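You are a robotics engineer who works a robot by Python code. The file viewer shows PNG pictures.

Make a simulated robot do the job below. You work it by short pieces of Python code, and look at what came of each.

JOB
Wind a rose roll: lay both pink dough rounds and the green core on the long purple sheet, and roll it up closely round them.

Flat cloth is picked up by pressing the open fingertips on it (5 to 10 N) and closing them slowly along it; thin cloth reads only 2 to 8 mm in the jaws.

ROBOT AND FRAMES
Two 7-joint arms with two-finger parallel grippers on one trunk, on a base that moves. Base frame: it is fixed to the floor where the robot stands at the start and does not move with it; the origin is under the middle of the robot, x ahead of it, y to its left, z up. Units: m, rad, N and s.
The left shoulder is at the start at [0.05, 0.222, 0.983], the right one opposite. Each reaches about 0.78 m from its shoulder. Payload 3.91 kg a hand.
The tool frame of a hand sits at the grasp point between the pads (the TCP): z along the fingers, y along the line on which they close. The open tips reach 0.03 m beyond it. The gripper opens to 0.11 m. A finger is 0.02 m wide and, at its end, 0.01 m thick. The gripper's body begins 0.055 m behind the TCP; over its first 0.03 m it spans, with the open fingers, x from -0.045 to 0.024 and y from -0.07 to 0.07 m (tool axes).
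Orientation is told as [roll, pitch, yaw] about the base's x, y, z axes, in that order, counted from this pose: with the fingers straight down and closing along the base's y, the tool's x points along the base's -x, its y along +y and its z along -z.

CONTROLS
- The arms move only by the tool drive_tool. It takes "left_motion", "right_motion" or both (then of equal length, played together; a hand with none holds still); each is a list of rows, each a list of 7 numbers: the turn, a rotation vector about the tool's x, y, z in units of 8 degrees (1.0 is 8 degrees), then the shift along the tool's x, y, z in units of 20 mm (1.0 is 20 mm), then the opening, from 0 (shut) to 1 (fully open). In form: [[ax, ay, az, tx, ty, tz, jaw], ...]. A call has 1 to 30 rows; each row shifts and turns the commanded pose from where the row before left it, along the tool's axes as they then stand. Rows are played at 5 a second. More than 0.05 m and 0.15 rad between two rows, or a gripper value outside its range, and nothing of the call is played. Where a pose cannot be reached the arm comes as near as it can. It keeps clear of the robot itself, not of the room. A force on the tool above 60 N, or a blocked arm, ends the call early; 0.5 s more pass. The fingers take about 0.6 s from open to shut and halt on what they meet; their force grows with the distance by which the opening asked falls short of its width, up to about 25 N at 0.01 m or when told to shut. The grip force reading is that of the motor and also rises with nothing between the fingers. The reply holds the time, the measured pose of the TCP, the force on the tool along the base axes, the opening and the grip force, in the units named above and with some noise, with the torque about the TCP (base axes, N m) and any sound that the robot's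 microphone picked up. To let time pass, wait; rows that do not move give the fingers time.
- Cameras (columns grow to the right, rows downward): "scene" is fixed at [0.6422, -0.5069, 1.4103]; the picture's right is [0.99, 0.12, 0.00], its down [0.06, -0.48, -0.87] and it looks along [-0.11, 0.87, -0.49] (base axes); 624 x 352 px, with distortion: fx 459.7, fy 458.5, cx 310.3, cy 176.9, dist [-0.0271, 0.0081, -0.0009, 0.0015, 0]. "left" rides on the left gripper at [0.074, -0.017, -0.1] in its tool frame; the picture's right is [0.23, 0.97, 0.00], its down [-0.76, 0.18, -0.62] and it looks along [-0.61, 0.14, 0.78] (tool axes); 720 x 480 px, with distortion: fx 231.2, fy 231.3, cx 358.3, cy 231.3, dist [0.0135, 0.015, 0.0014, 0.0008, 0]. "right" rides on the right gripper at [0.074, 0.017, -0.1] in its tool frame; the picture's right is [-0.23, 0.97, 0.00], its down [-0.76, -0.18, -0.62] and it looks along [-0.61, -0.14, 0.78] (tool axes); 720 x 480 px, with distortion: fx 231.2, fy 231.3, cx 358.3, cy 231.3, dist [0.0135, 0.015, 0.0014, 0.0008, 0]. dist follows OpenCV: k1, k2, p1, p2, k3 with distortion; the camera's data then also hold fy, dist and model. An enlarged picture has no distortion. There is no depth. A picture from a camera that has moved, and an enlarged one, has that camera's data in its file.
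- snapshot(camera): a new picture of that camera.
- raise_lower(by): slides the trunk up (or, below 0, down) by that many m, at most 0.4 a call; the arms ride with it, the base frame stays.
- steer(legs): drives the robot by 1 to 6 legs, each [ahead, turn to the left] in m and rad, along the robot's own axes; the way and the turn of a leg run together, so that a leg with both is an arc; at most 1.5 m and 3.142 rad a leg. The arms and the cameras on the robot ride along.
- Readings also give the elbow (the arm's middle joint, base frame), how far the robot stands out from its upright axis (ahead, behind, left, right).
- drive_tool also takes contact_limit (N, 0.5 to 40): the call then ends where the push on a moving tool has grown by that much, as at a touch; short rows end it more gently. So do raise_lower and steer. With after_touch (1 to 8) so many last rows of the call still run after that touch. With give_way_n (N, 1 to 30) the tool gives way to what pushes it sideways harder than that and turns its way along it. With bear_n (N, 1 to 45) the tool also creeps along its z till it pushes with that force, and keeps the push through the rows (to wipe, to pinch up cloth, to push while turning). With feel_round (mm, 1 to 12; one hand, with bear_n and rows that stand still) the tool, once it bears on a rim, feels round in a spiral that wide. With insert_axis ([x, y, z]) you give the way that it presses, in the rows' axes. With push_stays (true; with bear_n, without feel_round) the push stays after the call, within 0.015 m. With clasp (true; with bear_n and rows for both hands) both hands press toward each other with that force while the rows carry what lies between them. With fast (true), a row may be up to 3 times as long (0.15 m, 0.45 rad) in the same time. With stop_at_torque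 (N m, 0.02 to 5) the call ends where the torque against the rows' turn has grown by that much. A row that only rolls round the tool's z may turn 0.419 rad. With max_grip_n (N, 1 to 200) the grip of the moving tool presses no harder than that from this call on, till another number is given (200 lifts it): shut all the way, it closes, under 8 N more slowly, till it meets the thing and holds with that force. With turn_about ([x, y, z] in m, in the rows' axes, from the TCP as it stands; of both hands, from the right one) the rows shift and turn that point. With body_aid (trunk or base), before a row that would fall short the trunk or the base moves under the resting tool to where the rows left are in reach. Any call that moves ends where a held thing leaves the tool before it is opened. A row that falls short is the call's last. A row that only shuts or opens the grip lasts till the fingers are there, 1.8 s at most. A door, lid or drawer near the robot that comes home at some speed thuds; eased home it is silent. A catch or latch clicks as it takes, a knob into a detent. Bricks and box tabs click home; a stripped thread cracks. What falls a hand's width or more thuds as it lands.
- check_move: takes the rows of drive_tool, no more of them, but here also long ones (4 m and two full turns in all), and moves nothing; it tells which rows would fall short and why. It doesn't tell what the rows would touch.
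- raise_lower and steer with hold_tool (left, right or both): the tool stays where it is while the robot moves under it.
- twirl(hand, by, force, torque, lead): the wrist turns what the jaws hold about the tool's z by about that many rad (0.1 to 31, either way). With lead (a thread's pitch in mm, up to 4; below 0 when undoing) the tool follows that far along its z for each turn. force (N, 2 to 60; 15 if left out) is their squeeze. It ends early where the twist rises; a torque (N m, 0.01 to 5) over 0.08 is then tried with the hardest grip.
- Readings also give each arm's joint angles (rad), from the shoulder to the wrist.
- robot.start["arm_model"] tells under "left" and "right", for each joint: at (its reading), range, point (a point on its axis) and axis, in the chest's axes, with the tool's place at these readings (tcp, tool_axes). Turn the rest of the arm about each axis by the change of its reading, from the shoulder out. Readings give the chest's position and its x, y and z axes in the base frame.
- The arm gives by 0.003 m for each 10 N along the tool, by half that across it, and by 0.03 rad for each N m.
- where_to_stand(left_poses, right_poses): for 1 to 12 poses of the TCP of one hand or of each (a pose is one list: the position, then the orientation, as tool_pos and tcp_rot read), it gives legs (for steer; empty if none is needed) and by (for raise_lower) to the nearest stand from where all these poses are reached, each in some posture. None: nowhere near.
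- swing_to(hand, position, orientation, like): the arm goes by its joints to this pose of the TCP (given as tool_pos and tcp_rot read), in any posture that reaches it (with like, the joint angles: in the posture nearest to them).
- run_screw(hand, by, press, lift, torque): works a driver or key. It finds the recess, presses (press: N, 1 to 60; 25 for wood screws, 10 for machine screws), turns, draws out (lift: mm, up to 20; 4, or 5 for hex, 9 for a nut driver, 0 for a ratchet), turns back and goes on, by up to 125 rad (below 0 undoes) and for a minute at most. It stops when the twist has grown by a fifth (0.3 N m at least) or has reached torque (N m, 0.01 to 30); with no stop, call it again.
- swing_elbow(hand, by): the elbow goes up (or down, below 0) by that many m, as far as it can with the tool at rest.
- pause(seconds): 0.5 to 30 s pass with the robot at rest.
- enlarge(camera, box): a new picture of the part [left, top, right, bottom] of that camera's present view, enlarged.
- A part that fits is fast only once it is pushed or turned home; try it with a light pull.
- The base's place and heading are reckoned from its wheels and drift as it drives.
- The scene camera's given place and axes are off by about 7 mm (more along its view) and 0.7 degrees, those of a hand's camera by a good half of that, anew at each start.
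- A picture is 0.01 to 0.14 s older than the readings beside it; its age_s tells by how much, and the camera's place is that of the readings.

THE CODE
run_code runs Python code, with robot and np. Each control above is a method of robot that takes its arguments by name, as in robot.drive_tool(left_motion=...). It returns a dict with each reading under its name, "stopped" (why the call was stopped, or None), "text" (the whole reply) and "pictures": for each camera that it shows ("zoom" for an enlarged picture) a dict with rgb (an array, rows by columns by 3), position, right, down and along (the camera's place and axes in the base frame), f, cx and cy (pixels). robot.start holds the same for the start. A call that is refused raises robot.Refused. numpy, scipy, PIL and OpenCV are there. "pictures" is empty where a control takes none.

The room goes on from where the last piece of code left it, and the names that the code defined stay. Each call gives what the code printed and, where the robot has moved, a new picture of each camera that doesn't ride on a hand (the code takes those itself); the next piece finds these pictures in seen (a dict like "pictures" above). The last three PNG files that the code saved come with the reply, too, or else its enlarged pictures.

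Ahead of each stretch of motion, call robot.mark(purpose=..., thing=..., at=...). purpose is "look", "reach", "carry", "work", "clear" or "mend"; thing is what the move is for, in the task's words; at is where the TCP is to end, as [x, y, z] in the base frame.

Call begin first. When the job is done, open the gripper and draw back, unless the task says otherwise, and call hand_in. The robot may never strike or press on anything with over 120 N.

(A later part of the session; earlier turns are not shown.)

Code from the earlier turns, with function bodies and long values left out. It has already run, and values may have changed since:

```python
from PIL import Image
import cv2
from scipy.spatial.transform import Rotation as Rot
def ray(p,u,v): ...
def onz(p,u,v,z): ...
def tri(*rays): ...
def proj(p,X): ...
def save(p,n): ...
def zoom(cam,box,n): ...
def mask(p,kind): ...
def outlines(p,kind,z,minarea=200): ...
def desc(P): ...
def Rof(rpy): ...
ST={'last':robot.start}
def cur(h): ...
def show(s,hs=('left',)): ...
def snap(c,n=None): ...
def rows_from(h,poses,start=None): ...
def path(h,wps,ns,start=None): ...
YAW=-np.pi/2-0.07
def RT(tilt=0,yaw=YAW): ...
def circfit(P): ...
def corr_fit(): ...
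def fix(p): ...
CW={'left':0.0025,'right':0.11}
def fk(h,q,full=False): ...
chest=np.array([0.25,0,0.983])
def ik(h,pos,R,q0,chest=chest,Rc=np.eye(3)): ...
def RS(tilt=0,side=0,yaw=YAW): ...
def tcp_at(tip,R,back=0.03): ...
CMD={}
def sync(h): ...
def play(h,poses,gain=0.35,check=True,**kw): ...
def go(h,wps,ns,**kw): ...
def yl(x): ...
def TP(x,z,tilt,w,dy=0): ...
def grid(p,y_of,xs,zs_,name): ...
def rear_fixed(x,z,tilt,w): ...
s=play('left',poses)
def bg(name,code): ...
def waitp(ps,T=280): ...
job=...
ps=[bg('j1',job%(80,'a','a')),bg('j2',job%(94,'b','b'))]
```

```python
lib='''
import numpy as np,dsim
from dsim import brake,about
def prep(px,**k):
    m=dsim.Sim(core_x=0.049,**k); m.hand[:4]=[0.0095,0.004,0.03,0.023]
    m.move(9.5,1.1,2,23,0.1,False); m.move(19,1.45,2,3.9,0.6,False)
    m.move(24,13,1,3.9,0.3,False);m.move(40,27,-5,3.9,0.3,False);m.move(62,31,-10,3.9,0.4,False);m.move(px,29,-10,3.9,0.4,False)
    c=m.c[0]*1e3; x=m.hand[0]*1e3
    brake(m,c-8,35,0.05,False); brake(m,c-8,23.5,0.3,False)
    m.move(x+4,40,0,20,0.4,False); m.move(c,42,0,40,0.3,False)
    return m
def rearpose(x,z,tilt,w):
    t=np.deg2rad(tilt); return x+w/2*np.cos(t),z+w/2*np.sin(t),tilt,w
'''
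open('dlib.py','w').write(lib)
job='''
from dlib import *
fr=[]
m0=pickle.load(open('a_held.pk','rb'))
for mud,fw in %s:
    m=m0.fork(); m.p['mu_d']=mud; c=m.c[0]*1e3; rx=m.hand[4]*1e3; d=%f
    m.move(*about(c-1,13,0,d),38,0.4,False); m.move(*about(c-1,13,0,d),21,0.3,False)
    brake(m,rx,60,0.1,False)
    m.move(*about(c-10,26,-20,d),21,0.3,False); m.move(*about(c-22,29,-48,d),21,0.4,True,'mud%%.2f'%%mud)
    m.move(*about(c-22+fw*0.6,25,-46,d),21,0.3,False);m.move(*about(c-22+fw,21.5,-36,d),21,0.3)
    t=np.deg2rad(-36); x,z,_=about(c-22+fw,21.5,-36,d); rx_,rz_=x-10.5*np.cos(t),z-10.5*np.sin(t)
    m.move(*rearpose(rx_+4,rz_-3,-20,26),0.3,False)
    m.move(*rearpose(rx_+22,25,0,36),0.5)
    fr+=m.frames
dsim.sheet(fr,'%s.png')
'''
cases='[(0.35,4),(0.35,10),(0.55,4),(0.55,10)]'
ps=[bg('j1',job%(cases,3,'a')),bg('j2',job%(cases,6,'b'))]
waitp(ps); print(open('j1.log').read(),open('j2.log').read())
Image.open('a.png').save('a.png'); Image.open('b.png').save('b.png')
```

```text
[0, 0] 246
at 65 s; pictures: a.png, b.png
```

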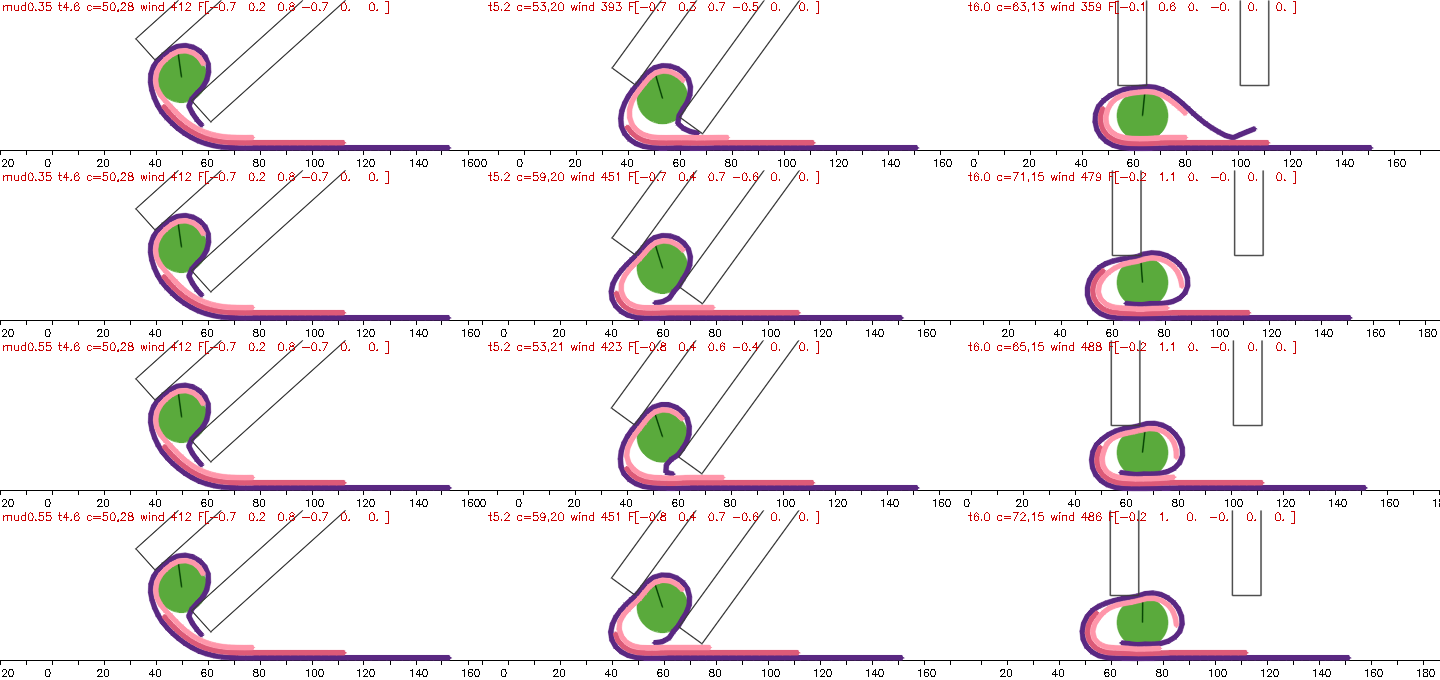

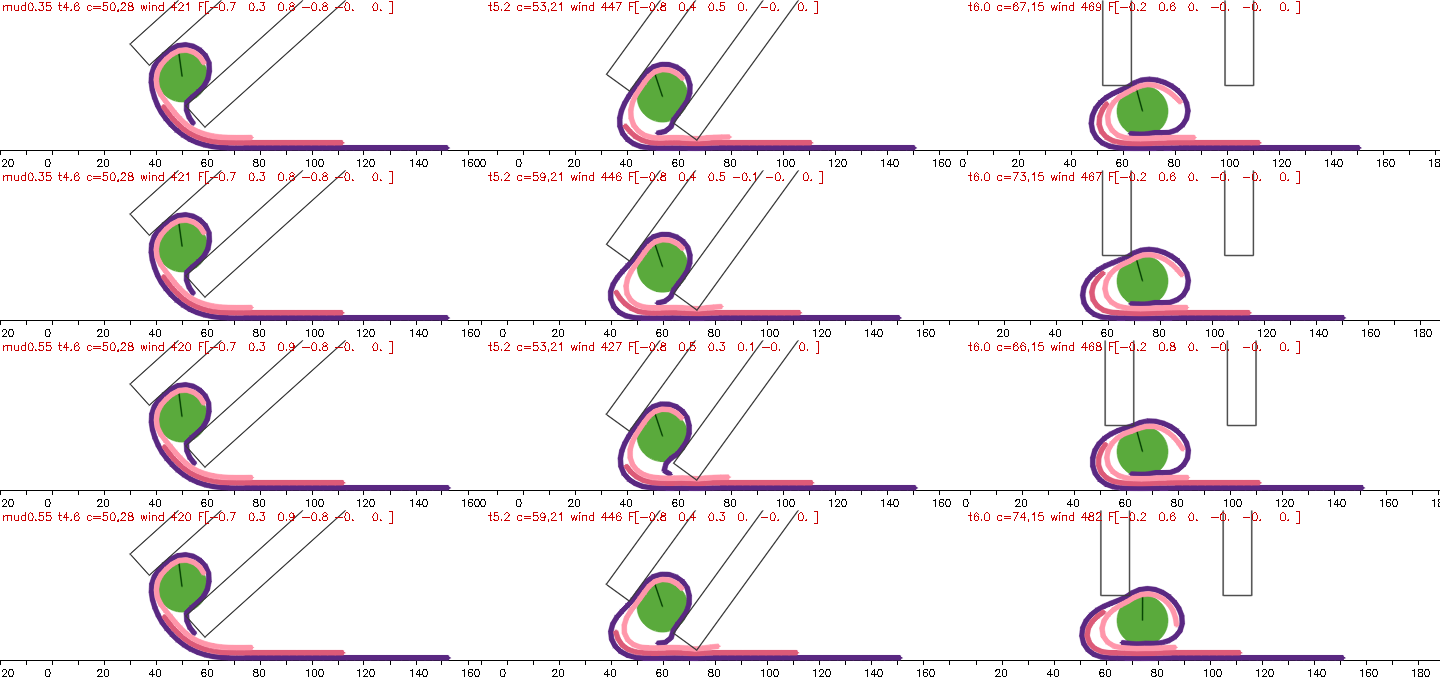

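```python
UU=np.array([np.cos(-0.07),np.sin(-0.07),0]); VV=np.array([-UU[1],UU[0],0]); ZZ=np.array([0,0,1.])
ZB=0.8546
O=np.array([0.6295,yl(0.6295)-0.0005,ZB])      # sheet frame: near tip of the sheet, on the board
def Wp(u,v,z): return O+UU*u*1e-3+VV*v*1e-3+ZZ*z*1e-3
def Sp(P): D=(np.array(P)-O)*1e3; return np.stack([D@UU,D@VV,D@ZZ],-1)
def RR(sig,tilt=0): return Rot.from_rotvec(-VV*np.deg2rad(tilt)).as_matrix()@Rot.from_rotvec(UU*np.deg2rad(sig)).as_matrix()@Rof([0,0,np.pi/2-0.07])
def RL(tilt,sig=0): return Rot.from_rotvec(-VV*np.deg2rad(tilt)).as_matrix()@Rot.from_rotvec(-UU*np.deg2rad(sig)).as_matrix()@Rof([0,0,YAW])
def PR(u,v,z,sig=55,w=0.0,tilt=0):
    """right hand: lowest tip edge (tool +x side) at (u,v,z)"""
    R=RR(sig,tilt); return (Wp(u,v,z)-R@np.array([0.01,0,0.03]),R,w)
def PL(u,z,tilt,w,v=0,sig=0,depth=0):
    """left hand: point 'depth' mm behind the tips' middle at (u,v,z); w in mm"""
    R=RL(tilt,sig); return (Wp(u,v,z)-R[:,2]*(0.03-depth*1e-3),R,w*1e-3)
def boxpts(lo,hi,st=0.005):
    g=np.meshgrid(*[np.linspace(a,b,max(2,int((b-a)/st)+1)) for a,b in zip(lo,hi)],indexing='ij'); return np.stack([x.ravel() for x in g],1)
def handpts(pose,h):
    p,R,w=pose; cy=-0.017 if h=='left' else 0.017
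    fg=np.vstack([boxpts([-.01,w/2,-.055],[.01,w/2+.011,.03],.0025),boxpts([-.01,-w/2-.011,-.055],[.01,-w/2,.03],.0025)])
    bd=np.vstack([boxpts([-.045,-.07,-.115],[.024,.07,-.055]),boxpts([-.045,-.045,-.23],[.045,.045,-.115],.008),boxpts([.03,cy-.022,-.125],[.096,cy+.022,-.08])])
    return fg@R.T+p,bd@R.T+p
from scipy.spatial import cKDTree
def clear(pl,pr):
    fl,bl=handpts(pl,'left');fr_,br=handpts(pr,'right')
    d=lambda A,B:cKDTree(A).query(B)[0].min()
    return 'fing-fing %.0f  body %.0f  Rbody z %.0f Lbody z %.0f'%(1e3*d(fl,fr_),1e3*min(d(bl,br),d(bl,fr_),d(fl,br)),1e3*(br[:,2].min()-ZB),1e3*(bl[:,2].min()-ZB))
for sig in(50,55,60):
  for sl in(0,8):
    print(sig,sl,'pinch',clear(PL(80,29,-10,4,sig=sl),PR(66,-23,21,sig)),'| grip',clear(PL(71,13,0,21,sig=sl,depth=6),PR(66,-23,21,sig)))
qr=np.array(s['right_joint angles'])
pr=PR(66,-50,45)
ps_=path('right',[([0.62,0.0,1.03],Rot.from_matrix([CMD['right'][1],pr[1]]).mean().as_matrix(),0.05),pr],[8,8],start=(*CMD['right'],0.11))
print(robot.check_move(right_motion=rows_from('right',ps_,start=(*CMD['right'],0)))['text'])
q=qr
for P_,R_,w_ in ps_:
    q,e=ik('right',P_,R_,q)
print(q.round(2),e,[ (x+chest).round(3) for x in fk('right',q,True)[2]])
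```

```text
50 0 pinch fing-fing 1  body 8  Rbody z 26 Lbody z 101 | grip fing-fing 1  body 8  Rbody z 26 Lbody z 92
50 8 pinch fing-fing 1  body 20  Rbody z 26 Lbody z 96 | grip fing-fing 3  body 22  Rbody z 26 Lbody z 88
55 0 pinch fing-fing 2  body 16  Rbody z 14 Lbody z 101 | grip fing-fing 2  body 16  Rbody z 14 Lbody z 92
55 8 pinch fing-fing 2  body 28  Rbody z 14 Lbody z 96 | grip fing-fing 5  body 30  Rbody z 14 Lbody z 88
60 0 pinch fing-fing 3  body 24  Rbody z 2 Lbody z 101 | grip fing-fing 3  body 24  Rbody z 2 Lbody z 92
60 8 pinch fing-fing 4  body 36  Rbody z 2 Lbody z 96 | grip fing-fing 6  body 37  Rbody z 2 Lbody z 88
right hand would fall short: row 15, 16 (row 15: joint 7 at its end (1 is at the shoulder); short by 0.021 m and 0.07 rad; another posture of the arm reaches the last pose; with body_aid the robot looks for a place from which the rows are in reach)
[ 1.73  0.15 -1.6   1.62 -1.57  0.59 -2.99] 2.8399323236597986 [array([ 0.3  , -0.158,  0.983]), array([ 0.3  , -0.222,  0.983]), array([ 0.387, -0.236,  0.997]), array([ 0.594, -0.248,  1.029]), array([ 0.624, -0.159,  1.031]), array([0.646, 0.036, 1.029]), array([0.655, 0.08 , 0.998])]
at 65 s; pictures: scene
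```

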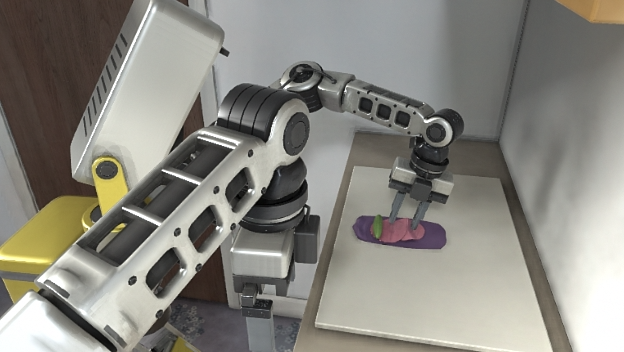

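```python
def RR(sig,psi=0,cam='low'):
    return Rot.from_rotvec(-ZZ*np.deg2rad(psi)).as_matrix()@Rot.from_rotvec(UU*np.deg2rad(sig)).as_matrix()@Rof([0,0,(np.pi/2 if cam=='low' else -np.pi/2)-0.07])
RCFG=dict(sig=52,psi=25,cam='low')
def PR(u,v,z,w=0.0,**k):
    c=dict(RCFG);c.update(k); R=RR(**c); return (Wp(u,v,z)-R@np.array([0.01 if c['cam']=='low' else -0.01,0,0.03]),R,w)
for cam,sigs in(('low',(45,52)),('up',(65,))):
  for sig in sigs:
    for psi in(0,15,30,45):
        k=dict(sig=sig,psi=psi,cam=cam); pr=PR(66,-50,45,**k)
        wps=[([0.60,-0.02,1.03],Rot.from_matrix([CMD['right'][1],pr[1]]).mean().as_matrix(),0.05),pr,PR(66,-23,21,**k),PR(20,-23,25,**k),PR(90,-23,25,**k)]
        ps_=path('right',wps,[8,8,3,3,3],start=(*CMD['right'],0.11))
        t=robot.check_move(right_motion=rows_from('right',ps_,start=(*CMD['right'],0)))['text']
        print(cam,sig,psi,'|',clear(PL(71,13,0,21,depth=6),PR(66,-25,21,**k)),'|',t[:130])
```

```text
low 45 0 | fing-fing 1  body 2  Rbody z 38 Lbody z 92 | right hand would fall short: row 15, 16, 19, 25 (row 15: joint 7 at its end (1 is at the shoulder); short by 0.028 m and 0.105 rad
low 45 15 | fing-fing 1  body 1  Rbody z 38 Lbody z 92 | every row is in reach
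low 45 30 | fing-fing 1  body 0  Rbody z 38 Lbody z 92 | every row is in reach
low 45 45 | fing-fing 4  body 0  Rbody z 38 Lbody z 92 | every row is in reach
low 52 0 | fing-fing 3  body 13  Rbody z 21 Lbody z 92 | right hand would fall short: row 15, 16, 25 (row 15: joint 7 at its end (1 is at the shoulder); short by 0.024 m and 0.087 rad; an
low 52 15 | fing-fing 1  body 2  Rbody z 21 Lbody z 92 | every row is in reach
low 52 30 | fing-fing 1  body 1  Rbody z 21 Lbody z 92 | every row is in reach
low 52 45 | fing-fing 3  body 0  Rbody z 21 Lbody z 92 | every row is in reach
up 65 0 | fing-fing 7  body 35  Rbody z 25 Lbody z 92 | every row is in reach
up 65 15 | fing-fing 4  body 27  Rbody z 25 Lbody z 92 | every row is in reach
up 65 30 | fing-fing 3  body 14  Rbody z 25 Lbody z 92 | every row is in reach
up 65 45 | fing-fing 4  body 5  Rbody z 25 Lbody z 92 | every row is in reach
at 65 s; pictures: scene
```

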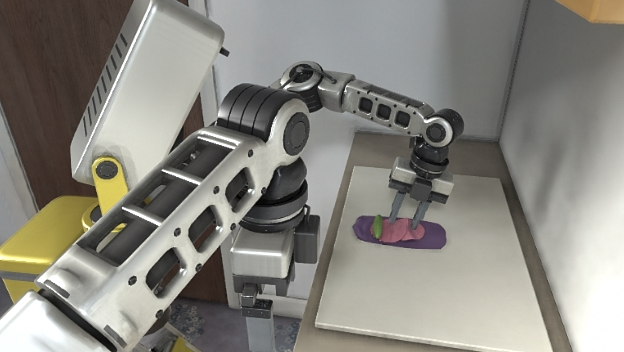

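```python
def handpts(pose,h):
    p,R,w=pose; cy=-0.017 if h=='left' else 0.017
    fg=np.vstack([boxpts([-.01,w/2,-.055],[.01,w/2+.011,.03],.0025),boxpts([-.01,-w/2-.011,-.055],[.01,-w/2,.03],.0025)])
    bd=np.vstack([boxpts([-.027,-.07,-.115],[.025,.07,-.055]),boxpts([-.046,-.022,-.11],[-.027,.022,-.055]),boxpts([-.038,-.038,-.23],[.038,.038,-.115],.008),boxpts([.03,cy-.022,-.125],[.096,cy+.022,-.08])])
    return fg@R.T+p,bd@R.T+p
for sig in(52,55):
    for psi in(6,10,15):
        k=dict(sig=sig,psi=psi,cam='low'); pr=PR(66,-50,45,**k)
        wps=[([0.60,-0.02,1.03],Rot.from_matrix([CMD['right'][1],pr[1]]).mean().as_matrix(),0.05),pr,PR(66,-23,21,**k),PR(20,-23,25,**k),PR(90,-23,25,**k)]
        ps_=path('right',wps,[8,8,3,3,3],start=(*CMD['right'],0.11))
        t=robot.check_move(right_motion=rows_from('right',ps_,start=(*CMD['right'],0)))['text']
        print(sig,psi,'|',clear(PL(71,13,0,21,v=2,depth=6),PR(66,-25,21,**k)),'|',clear(PL(71,13,0,21,v=2,sig=6,depth=6),PR(66,-25,21,**k)),'|',t[:100])
ql=np.array([-0.9,2.3,1.0,1.6,1.9,-1.6,-1.0])
for u in(0,5,10,15,20):
    print(u,[round(ik('left',*PL(u,28,-47,21,v=2,sig=sg,depth=6)[:2],ql)[1],2) for sg in(0,6,10,15)])
```

```text
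52 6 | fing-fing 4  body 12  Rbody z 21 Lbody z 92 | fing-fing 6  body 22  Rbody z 21 Lbody z 89 | right hand would fall short: row 16, 25 (row 16: joint 7 at its end (1 is at the shoulder); short by
52 10 | fing-fing 3  body 11  Rbody z 21 Lbody z 92 | fing-fing 5  body 21  Rbody z 21 Lbody z 89 | right hand would fall short: row 25 (row 25: joint 7 at its end (1 is at the shoulder); short by 0.0
52 15 | fing-fing 3  body 10  Rbody z 21 Lbody z 92 | fing-fing 5  body 20  Rbody z 21 Lbody z 89 | every row is in reach
55 6 | fing-fing 5  body 17  Rbody z 14 Lbody z 92 | fing-fing 7  body 27  Rbody z 14 Lbody z 89 | right hand would fall short: row 16, 25 (row 16: joint 7 at its end (1 is at the shoulder); short by
55 10 | fing-fing 4  body 16  Rbody z 14 Lbody z 92 | fing-fing 6  body 26  Rbody z 14 Lbody z 89 | right hand would fall short: row 25 (row 25: joint 7 at its end (1 is at the shoulder); short by 0.0
55 15 | fing-fing 3  body 15  Rbody z 14 Lbody z 92 | fing-fing 6  body 25  Rbody z 14 Lbody z 89 | every row is in reach
0 [np.float64(0.69), np.float64(0.01), np.float64(0.0), np.float64(0.0)]
5 [np.float64(0.96), np.float64(0.28), np.float64(0.0), np.float64(0.0)]
10 [np.float64(1.23), np.float64(0.55), np.float64(0.12), np.float64(0.0)]
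15 [np.float64(1.5), np.float64(0.82), np.float64(0.39), np.float64(0.0)]
20 [np.float64(1.77), np.float64(1.09), np.float64(0.66), np.float64(0.14)]
at 65 s; pictures: scene
```

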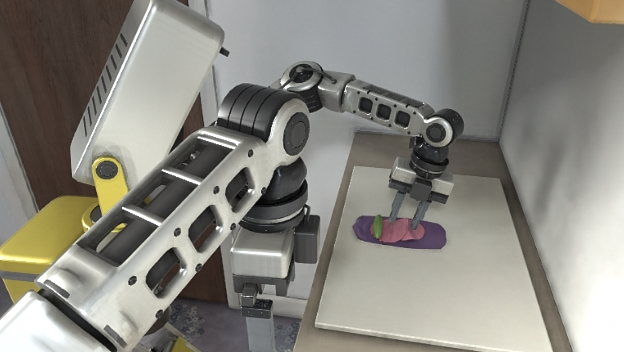

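```python
job='''
from dlib import *
fr=[]
m0=prep(%f,ky=380.,ell=0.0125,mu_d=0.7); pickle.dump(m0,open('%s_held.pk','wb'))
for mud,fw,zt in [(0.4,5,26.5),(0.7,5,26.5),(0.55,2,25.5)]:
    m=m0.fork(); m.p['mu_d']=mud; c=m.c[0]*1e3; rx=m.hand[4]*1e3; d=5.5
    m.move(*about(c-1,13,0,d),38,0.4,False); m.move(*about(c-1,13,0,d),21,0.3,False)
    brake(m,rx,60,0.1,False)
    m.move(*about(c-10,23,-20,d),21,0.25,False); m.move(*about(c-22,zt+1,-47,d),21,0.35,True,'mud%%.2f'%%mud)
    m.move(*about(c-22+fw,23.5,-42,d),21,0.3)
    t=np.deg2rad(-42); x,z,_=about(c-22+fw,23.5,-42,d); rx_,rz_=x-10.5*np.cos(t),z-10.5*np.sin(t)
    m.move(*rearpose(rx_+4,rz_-5,-22,26),0.3,False)
    m.move(*rearpose(rx_+24,25,0,36),0.5)
    fr+=m.frames; pickle.dump(m,open('%s_tuck%%d.pk'%%(mud*100),'wb'))
dsim.sheet(fr,'%s.png')
'''
ps=[bg('j1',job%(68,'a','a','a')),bg('j2',job%(76,'b','b','b'))]
waitp(ps); print(open('j1.log').read(),open('j2.log').read())
Image.open('a.png').save('a.png'); Image.open('b.png').save('b.png')
```

```text
[0, 0] 256
at 65 s; pictures: a.png, b.png
```

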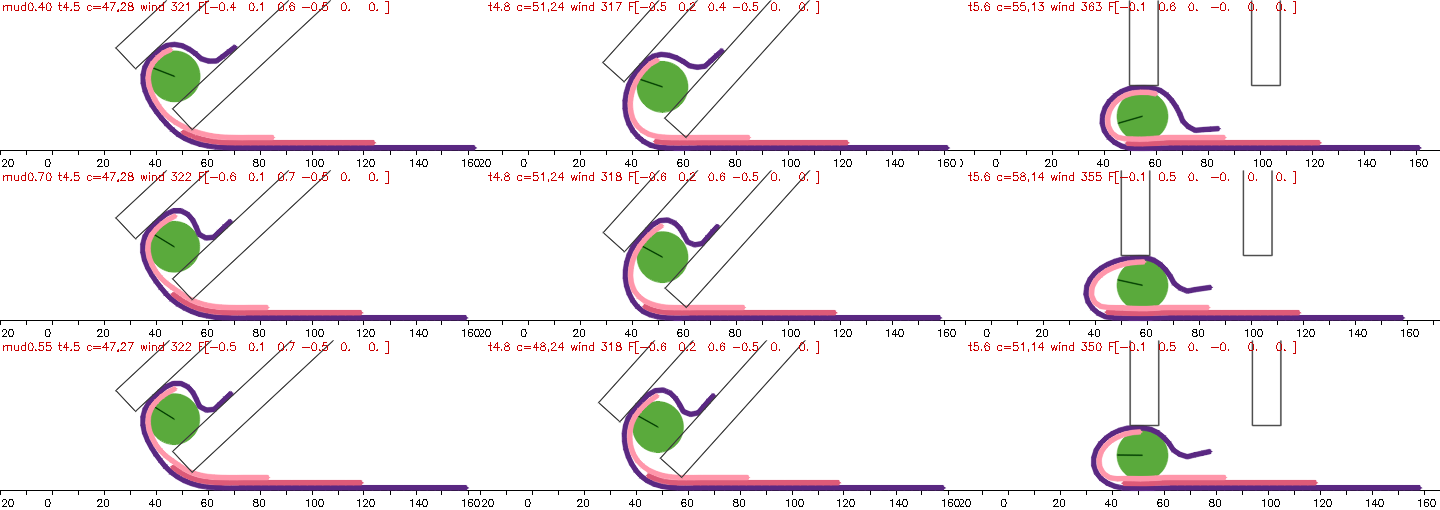

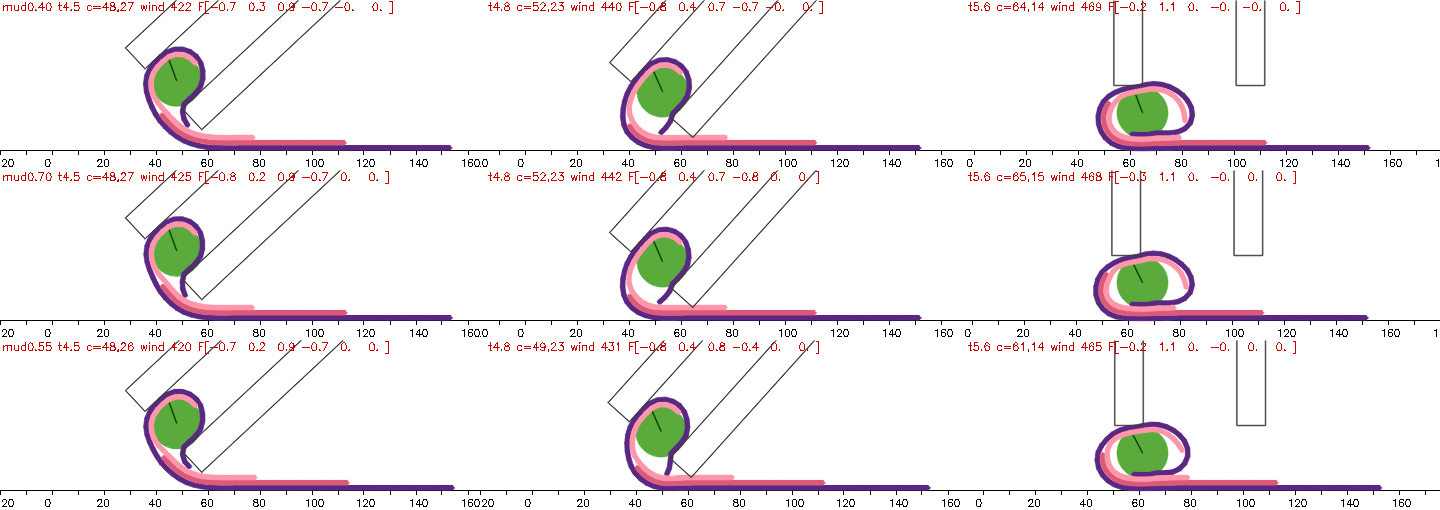

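```python
job='''
from dlib import *
m=pickle.load(open('%s','rb')); m.frames=[]
x=m.hand[0]*1e3-18; m.hand[4:]=[0.1,0.09]
m.T=0.25; x0=x+8-250; m.hand[:4]=[x0*1e-3,0.025,0,0]; m.acc['f1']=m.acc['f0'].copy(); m.acc['f0'][:]=0
z=25; log=[]; saves=[]
for i in range(1,111):
    z+=np.clip((m.ff[1,1]-1.2)*0.5,-0.4,0.4)
    m.move(x0+2*i,z,0,0,0.03,i%%12==0)
    if i%%4==0: log.append((i,round(m.c[0]*1e3),round(z,1),round(m.x[62,0]*1e3)))
    if i in(80,90,98,106): saves.append(m.fork())
print(log)
fr=m.frames
for q in saves:
    h=q.hand*1e3; q.shot('end'); q.move(h[0],h[1]+15,0,0,0.5); q.wait(1.0); fr+=q.frames
dsim.sheet(fr,'%s.png')
'''
ps=[bg('j1',job%('b_tuck55.pk','a')),bg('j2',job%('b_tuck70.pk','b'))]
waitp(ps); print(open('j1.log').read(),open('j2.log').read())
Image.open('a.png').save('a.png'); Image.open('b.png').save('b.png')
```

```text
[0, 0] 175
[(4, 65, np.float64(25.0), 152), (8, 69, np.float64(25.4), 152), (12, 73, np.float64(25.5), 152), (16, 77, np.float64(25.6), 152), (20, 82, np.float64(26.0), 152), (24, 86, np.float64(26.7), 152), (28, 90, np.float64(27.4), 152), (32, 94, np.float64(28.0), 152), (36, 98, np.float64(28.3), 152), (40, 102, np.float64(28.4), 152), (44, 107, np.float64(28.4), 152), (48, 111, np.float64(28.6), 152), (52, 115, np.float64(28.7), 152), (56, 118, np.float64(28.6), 152), (60, 122, np.float64(28.4), 152), (64, 126, np.float64(28.3), 152), (68, 130, np.float64(28.4), 152), (72, 134, np.float64(28.6), 153), (76, 138, np.float64(28.9), 153), (80, 142, np.float64(29.2), 153), (84, 146, np.float64(29.3), 153), (88, 151, np.float64(29.4), 153), (92, 155, np.float64(29.2), 153), (96, 159, np.float64(28.8), 153), (100, 163, np.float64(28.4), 153), (104, 164, np.float64(27.5), 148), (108, 168, np.float64(27.0), 142)]
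 [(4, 69, np.float64(25.1), 151), (8, 73, np.float64(25.4), 151), (12, 77, np.float64(25.4), 151), (16, 82, np.float64(25.6), 151), (20, 86, np.float64(26.2), 151), (24, 90, np.float64(26.9), 151), (28, 94, np.float64(27.5), 151), (32, 98, np.float64(28.1), 151), (36, 102, np.float64(28.4), 151), (40, 106, np.float64(28.5), 151), (44, 111, np.float64(28.5), 151), (48, 115, np.float64(28.4), 151), (52, 119, np.float64(28.5), 151), (56, 123, np.float64(28.3), 151), (60, 126, np.float64(28.4), 151), (64, 130, np.float64(28.8), 151), (68, 134, np.float64(29.0), 151), (72, 138, np.float64(29.2), 151), (76, 142, np.float64(29.4), 152), (80, 147, np.float64(29.6), 152), (84, 151, np.float64(29.5), 152), (88, 155, np.float64(29.2), 152), (92, 160, np.float64(28.8), 152), (96, 161, np.float64(28.1), 152), (100, 164, np.float64(27.2), 150), (104, 168, np.float64(27.1), 140), (108, 172, np.float64(27.6), 145)]
at 65 s; pictures: a.png, b.png
```

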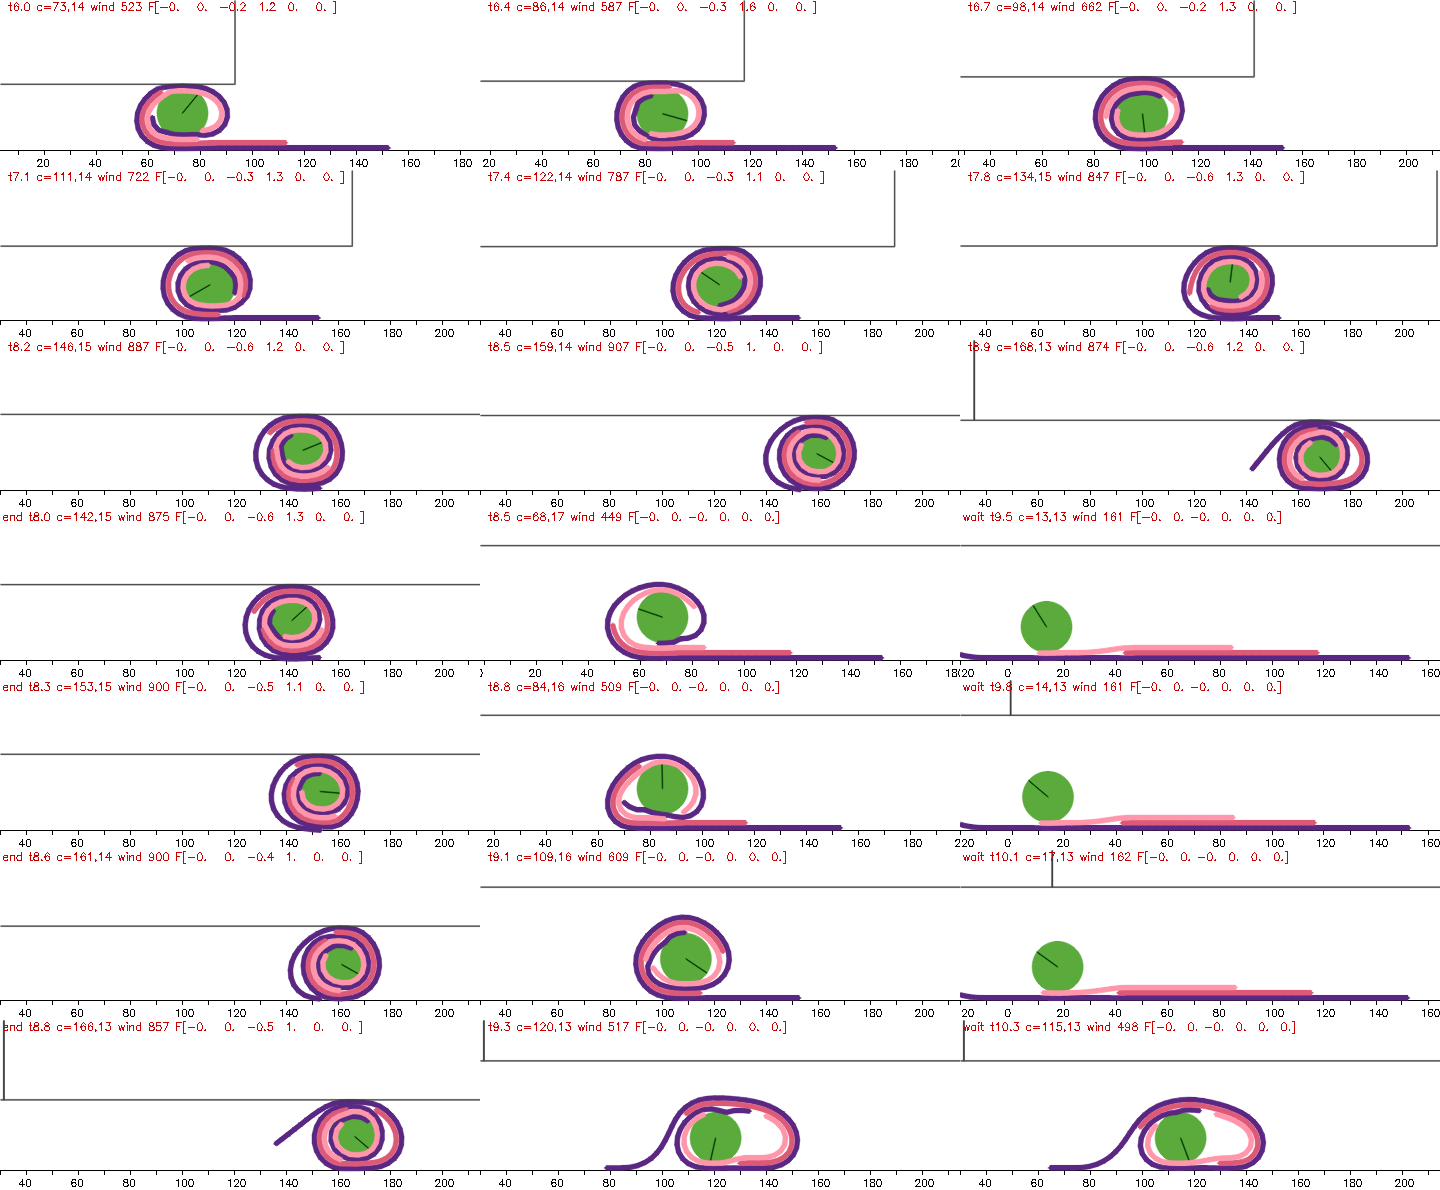

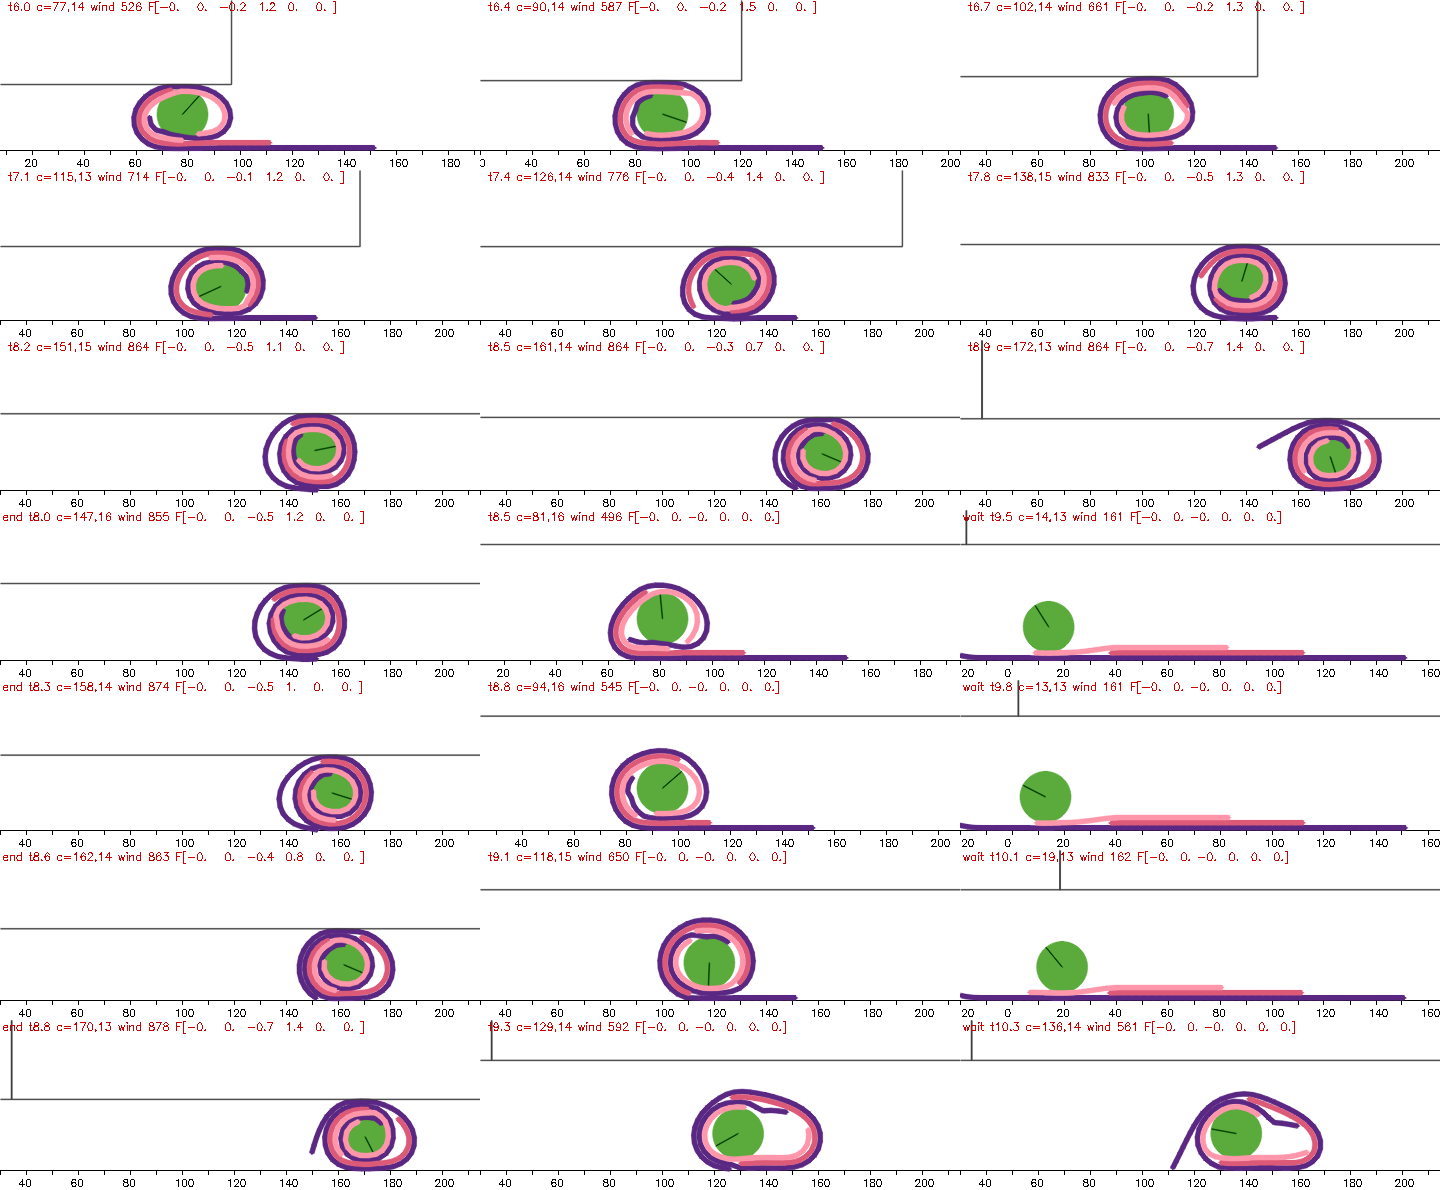

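```python
def play2(L=None,R=None,gain=0.35,check=True,**kw):
    a={}
    if L is not None: a['left_motion']=rows_from('left',L,start=(*CMD['left'],0))
    if R is not None: a['right_motion']=rows_from('right',R,start=(*CMD['right'],0))
    if check:
        t=robot.check_move(**a)['text']
        if 'every row is in reach' not in t: print(t); raise RuntimeError('reach')
    s=robot.drive_tool(**a,**kw); ST['last']=s
    print('t',s['clock'],'stopped',s['stopped'])
    bad=bool(s['stopped']) or 'out of reach' in s['text'] or 'bear_n' in kw
    if 'out of reach' in s['text']: print(s['text'])
    for h,P in(('left',L),('right',R)):
        if P is None: continue
        CW[h]=P[-1][2]; pm,Rm,_=cur(h)
        if bad: sync(h)
        else:
            pe,Re_=np.array(P[-1][0]),P[-1][1]
            CMD[h]=(pe+gain*(pm-pe),Re_@Rot.from_rotvec(gain*Rot.from_matrix(Re_.T@Rm).as_rotvec()).as_matrix())
    state(); return s
def state():
    s=ST['last']
    for h,off_ in(('left',[0,0,0.03]),('right',[0.01,0,0.03])):
        p,R,w=cur(h); print(h,'tip uvz',Sp(p+R@np.array(off_)).round(1),'w',w,'g',s[h+'_gripper_force'],'F',s[h+'_ft_force'],'mean',s.get(h+'_mean force'))
def pth(h,wps,ns): return path(h,wps,ns,start=(*CMD[h],CW[h]))
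def minclear(L,R):
    out=[]
    for pl,pr in zip(L,R):
        fl,bl=handpts(pl,'left');fr_,br=handpts(pr,'right'); d=lambda A,B:cKDTree(A).query(B)[0].min()
        out.append((d(fl,fr_),min(d(bl,br),d(bl,fr_),d(fl,br)),br[:,2].min()-ZB,bl[:,2].min()-ZB))
    return (np.array(out).min(0)*1e3).round(0)
RCFG.update(sig=53,psi=15)
sync('right'); CW['right']=0.11
pr=PR(52,-66,36)
Rp=pth('right',[([0.605,0.0,1.01],Rot.from_matrix([CMD['right'][1],pr[1]]).mean([0.42,0.58]).as_matrix(),0.04),pr],[9,7])
Lp=pth('left',[PL(92,38,-10,32,v=1),PL(30,40,0,25,v=1.5),PL(8.2,11,2,23,v=1.5)],[4,7,5])
print(minclear(Lp,Rp),Lp[-1][0])
robot.mark(purpose='mend',thing='near end of the purple sheet',at=[0.6366,0.263,0.886])
s=play2(Lp,Rp); print(s['right_joint angles'],s['right_elbow'])
zl=zoom('left',[270,100,500,260],'a.png')
R2=snap('right','b.png')
```

```text
[46. 41. 34. 94.] [0.63674041 0.26318602 0.89558172]
t 68.6 stopped None
left tip uvz [ 6.5  1.9 10. ] w 0.0241 g 0.0 F [-0.1, 0.4, -0.6] mean None
right tip uvz [ 52.  -64.7  36. ] w 0.0001 g 17.6 F [0.4, 0.4, -0.3] mean None
[1.897, 0.154, -1.759, 1.71, -1.681, 0.527, -2.625] [0.582, -0.2512, 1.0759]
at 69 s; pictures: scene, a.png, b.png
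```

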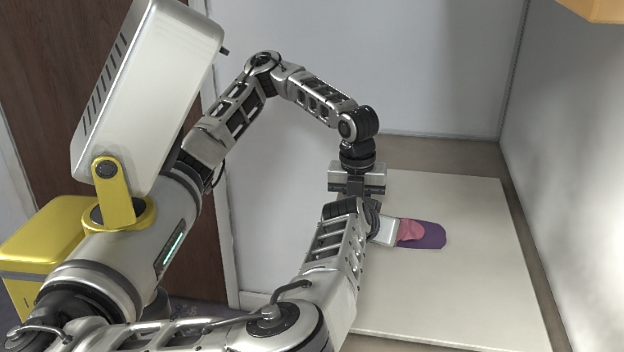

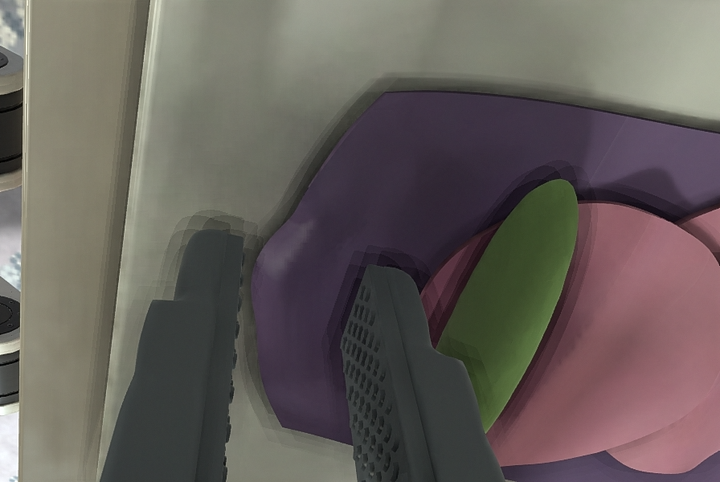

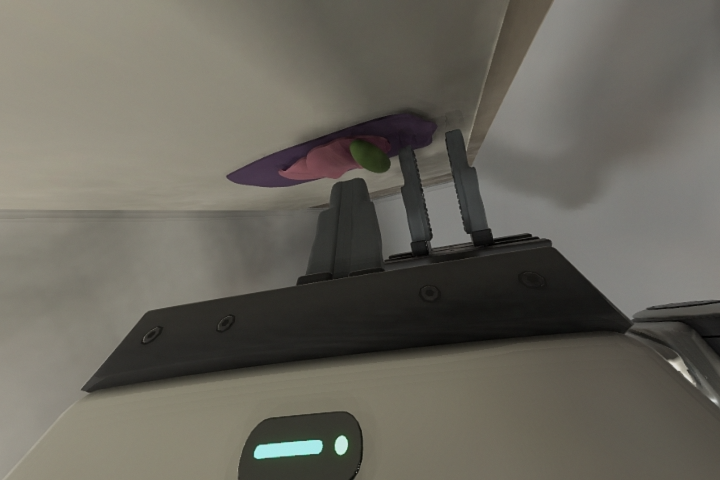

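```python
def side(name,u0,u1,v=-45,z0=-8,z1=52,cam='right',grid=True):
    full=snap(cam)
    cs=proj(full,np.array([Wp(u,v,z) for u in(u0,u1) for z in(z0,z1)]))
    lo=np.maximum(cs.min(0)-2,0); hi=np.minimum(cs.max(0)+2,np.array(full['rgb'].shape[1::-1])-1)
    p=robot.enlarge(camera=cam,box=[int(lo[0]),int(lo[1]),int(hi[0]),int(hi[1])])['pictures']['zoom']
    sc=900/(u1-u0); Hh=int((z1-z0)*sc)
    src=proj(p,np.array([Wp(u0,v,z1),Wp(u1,v,z1),Wp(u1,v,z0),Wp(u0,v,z0)])).astype(np.float32)
    M=cv2.getPerspectiveTransform(src,np.float32([[0,0],[900,0],[900,Hh],[0,Hh]]))
    im=cv2.warpPerspective(p['rgb'],M,(900,Hh),flags=cv2.INTER_CUBIC)
    im=(255*(im/255.)**0.62).astype(np.uint8)
    if grid:
        for u in range(int(np.ceil(u0/10)*10),int(u1),10):
            for z in range(0,int(z1),10): cv2.circle(im,(int((u-u0)*sc),int((z1-z)*sc)),1,(255,255,0),-1)
            cv2.putText(im,str(u),(int((u-u0)*sc)-8,Hh-4),0,0.4,(255,255,255),1)
    Image.fromarray(im).save(name); return p
def top(name,box=(250,100,480,260)):
    p=robot.enlarge(camera='left',box=list(box))['pictures']['zoom']; Image.fromarray((255*(p['rgb']/255.)**0.75).astype(np.uint8)).save(name); return p
ps_=side('a.png',-25,110,v=0)
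for uv in[(253,268),(256,345),(283,427),(387,92)]: print(uv,Sp(onz(zl,*uv,.8565)).round(1))
p,R,w=cur('left'); zt=(p+R[:,2]*0.03)[2]
for uv in[(243,236),(367,266)]: print('finger',uv,Sp(onz(zl,*uv,zt)).round(1))
```

```text
(253, 268) [1.  2.1 1.9]
(256, 345) [  5.8 -18.    1.9]
(283, 427) [ 18.2 -42.2   1.9]
(387, 92) [18.1 43.9  1.9]
finger (243, 236) [-3.4 13.1 10. ]
finger (367, 266) [23.2 11.9 10. ]
at 69 s; pictures: a.png
```

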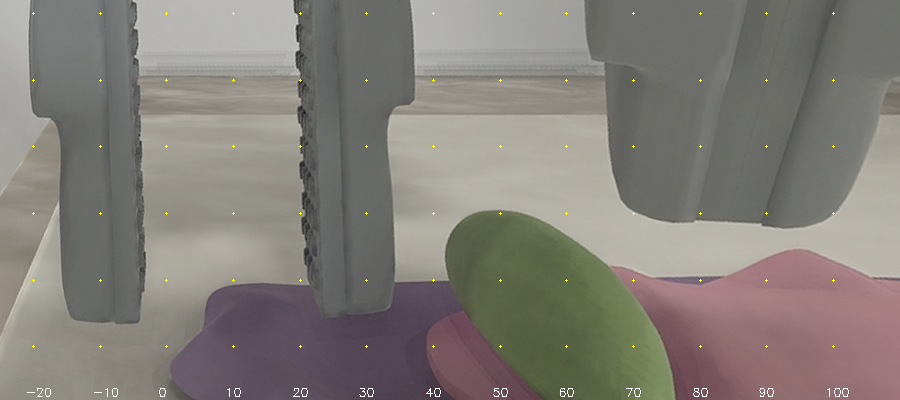

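```python
RFIX=np.array([-0.001,0,0.004])
def side(name,u0,u1,v=-45,z0=-8,z1=52,cam='right',grid=True):
    full=snap(cam); full['position']=np.array(full['position'])+RFIX
    cs=proj(full,np.array([Wp(u,v,z) for u in(u0,u1) for z in(z0,z1)]))
    lo=np.maximum(cs.min(0)-2,0); hi=np.minimum(cs.max(0)+2,np.array(full['rgb'].shape[1::-1])-1)
    p=robot.enlarge(camera=cam,box=[int(lo[0]),int(lo[1]),int(hi[0]),int(hi[1])])['pictures']['zoom']; p['position']=np.array(p['position'])+RFIX
    sc=900/(u1-u0); Hh=int((z1-z0)*sc)
    src=proj(p,np.array([Wp(u0,v,z1),Wp(u1,v,z1),Wp(u1,v,z0),Wp(u0,v,z0)])).astype(np.float32)
    M=cv2.getPerspectiveTransform(src,np.float32([[0,0],[900,0],[900,Hh],[0,Hh]]))
    im=cv2.warpPerspective(p['rgb'],M,(900,Hh),flags=cv2.INTER_CUBIC)
    im=(255*(im/255.)**0.62).astype(np.uint8)
    if grid:
        for u in range(int(np.ceil(u0/10)*10),int(u1),10):
            for z in range(0,int(z1),10): cv2.circle(im,(int((u-u0)*sc),int((z1-z)*sc)),1,(255,255,0),-1)
            cv2.putText(im,str(u),(int((u-u0)*sc)-8,Hh-4),0,0.4,(255,255,255),1)
    Image.fromarray(im).save(name); print('cam',Sp(p['position']).round(0)); return p
s=play2(pth('left',[PL(7.8,2.0,2,23,v=1.5)],[3]))
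ws=[0.023,0.023,0.0197,0.0164,0.0131,0.0098,0.0063,0.0027,0.0027]
rows=[];wp=0.023
for w in ws:
    rows.append([0,0,0,0,float((wp-w)/2*0.9/0.02),0,float(w/0.11)]); wp=w
s=robot.drive_tool(left_motion=rows,bear_n=4.5); ST['last']=s; sync('left'); CW['left']=0.0027; state()
top('a.png',(290,120,450,230)); _=side('b.png',-25,110,v=0,z0=-20,z1=45)
```

```text
t 69.7 stopped None
left tip uvz [7.8 2.1 1.2] w 0.0241 g 0.0 F [0.1, 0.0, 0.2] mean None
right tip uvz [ 52.1 -65.   36.3] w 0.0001 g 17.9 F [1.3, 0.3, 1.1] mean None
left tip uvz [16.8  1.6  0.7] w 0.004 g 3.7 F [-2.0, 1.0, 5.0] mean None
right tip uvz [ 51.8 -65.   36.4] w 0.0001 g 17.3 F [1.3, 0.0, 0.0] mean None
cam [  -3. -198.   69.]
at 72 s; pictures: scene, a.png, b.png
```

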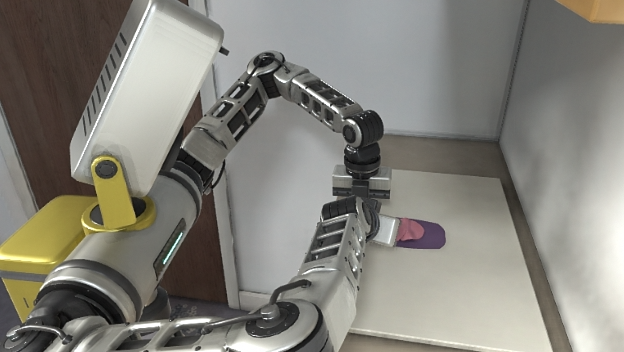

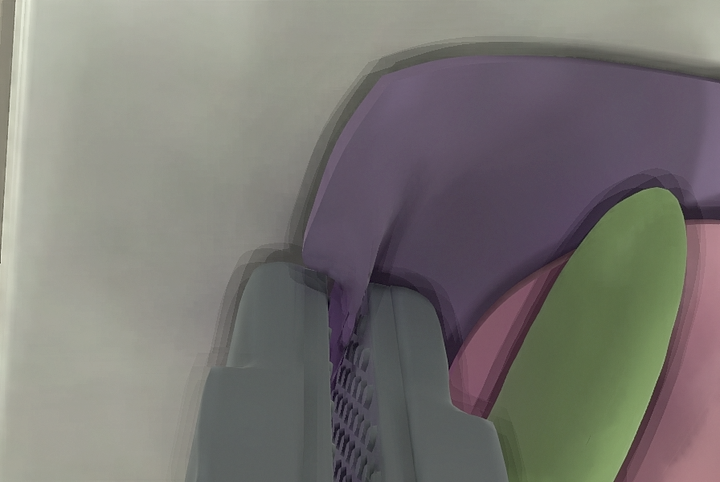

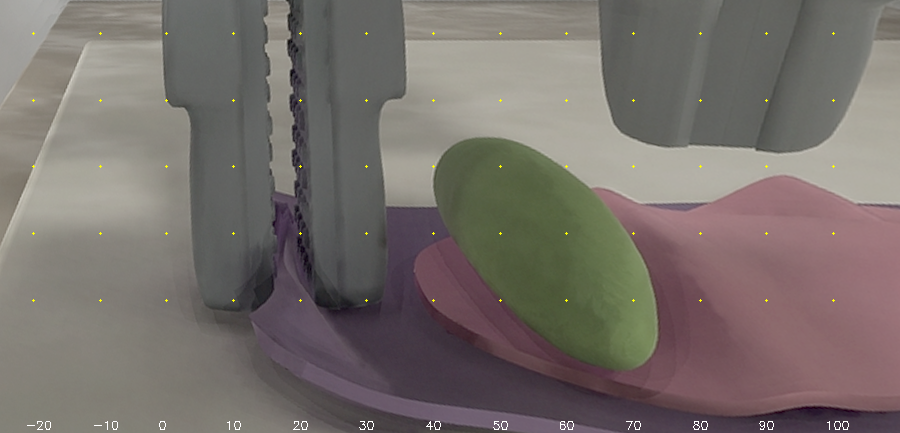

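```python
w=2.7
robot.mark(purpose='work',thing='purple sheet (fold its end over the core)',at=[float(x) for x in PL(79,29,-8,w,v=1.5)[0]])
Lp=pth('left',[PL(21,12,1,w,v=1.5),PL(34,25.5,-3,w,v=1.5),PL(52,31.5,-8,w,v=1.5),PL(66,31,-8,w,v=1.5),PL(79,29,-8,w,v=1.5)],[3,3,3,3,4])
Rp=pth('right',[PR(53,-65,39),PR(62,-48,38)],[11,5])
print(minclear(Lp,Rp))
s=play2(Lp,Rp)
pl_=top('a.png'); pr_=side('b.png',30,130,v=-45,z0=-8,z1=50)
```

```text
[28. 34. 34. 87.]
t 75.8 stopped None
left tip uvz [79.1  2.9 26.6] w 0.004 g 3.5 F [-0.3, -0.9, 0.6] mean None
right tip uvz [ 60.1 -48.   39. ] w 0.0001 g 17.1 F [-0.4, -0.8, -1.2] mean None
cam [   7. -183.   71.]
at 76 s; pictures: scene, a.png, b.png
```

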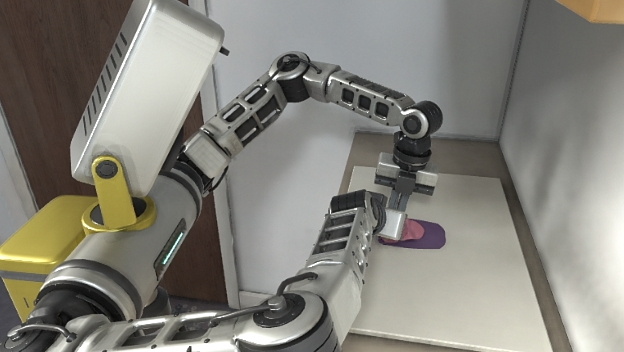

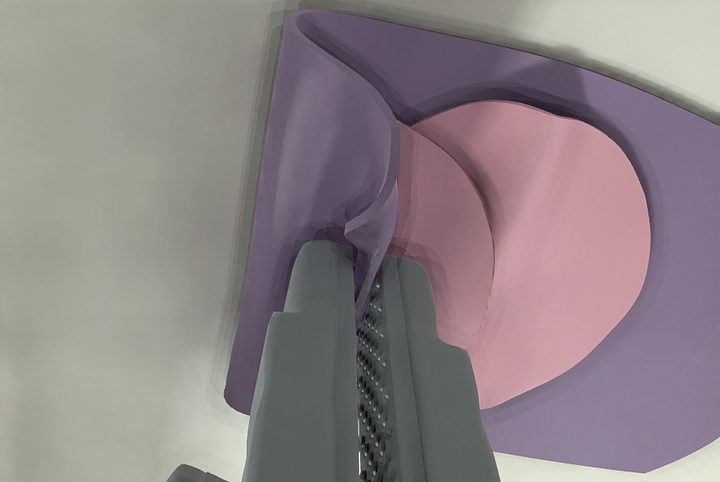

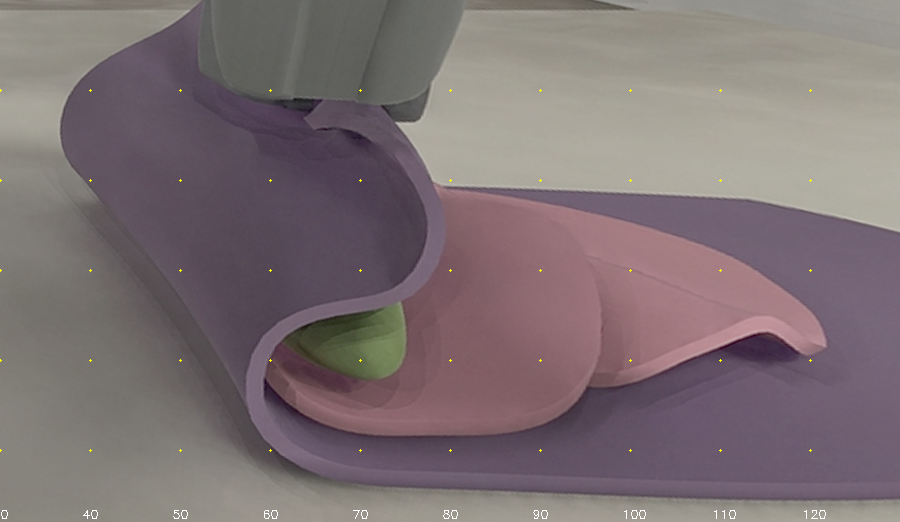

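```python
Rp=pth('right',[PR(66,-29,28),PR(68,-25,19.5)],[3,3]); Rp+=[Rp[-1]]*3
print(minclear([(*CMD['left'],0.004)]*len(Rp),Rp))
robot.mark(purpose='work',thing='purple sheet (hold the fold on the core)',at=[float(x) for x in Rp[-1][0]])
s=play2(None,Rp)
pl_=top('a.png'); pr_=side('b.png',30,130,v=-45,z0=-8,z1=50)
```

```text
[  4.  16.  17. 102.]
t 77.6 stopped None
left tip uvz [79.   3.1 26.5] w 0.004 g 3.6 F [0.7, 1.1, 0.7] mean [-0.02, 0.34, 0.44]
right tip uvz [ 67.3 -25.2  20.1] w 0.0001 g 17.2 F [-0.8, -0.2, 1.1] mean [-0.21, -0.56, 0.87]
cam [  12. -159.   54.]
at 78 s; pictures: scene, a.png, b.png
```

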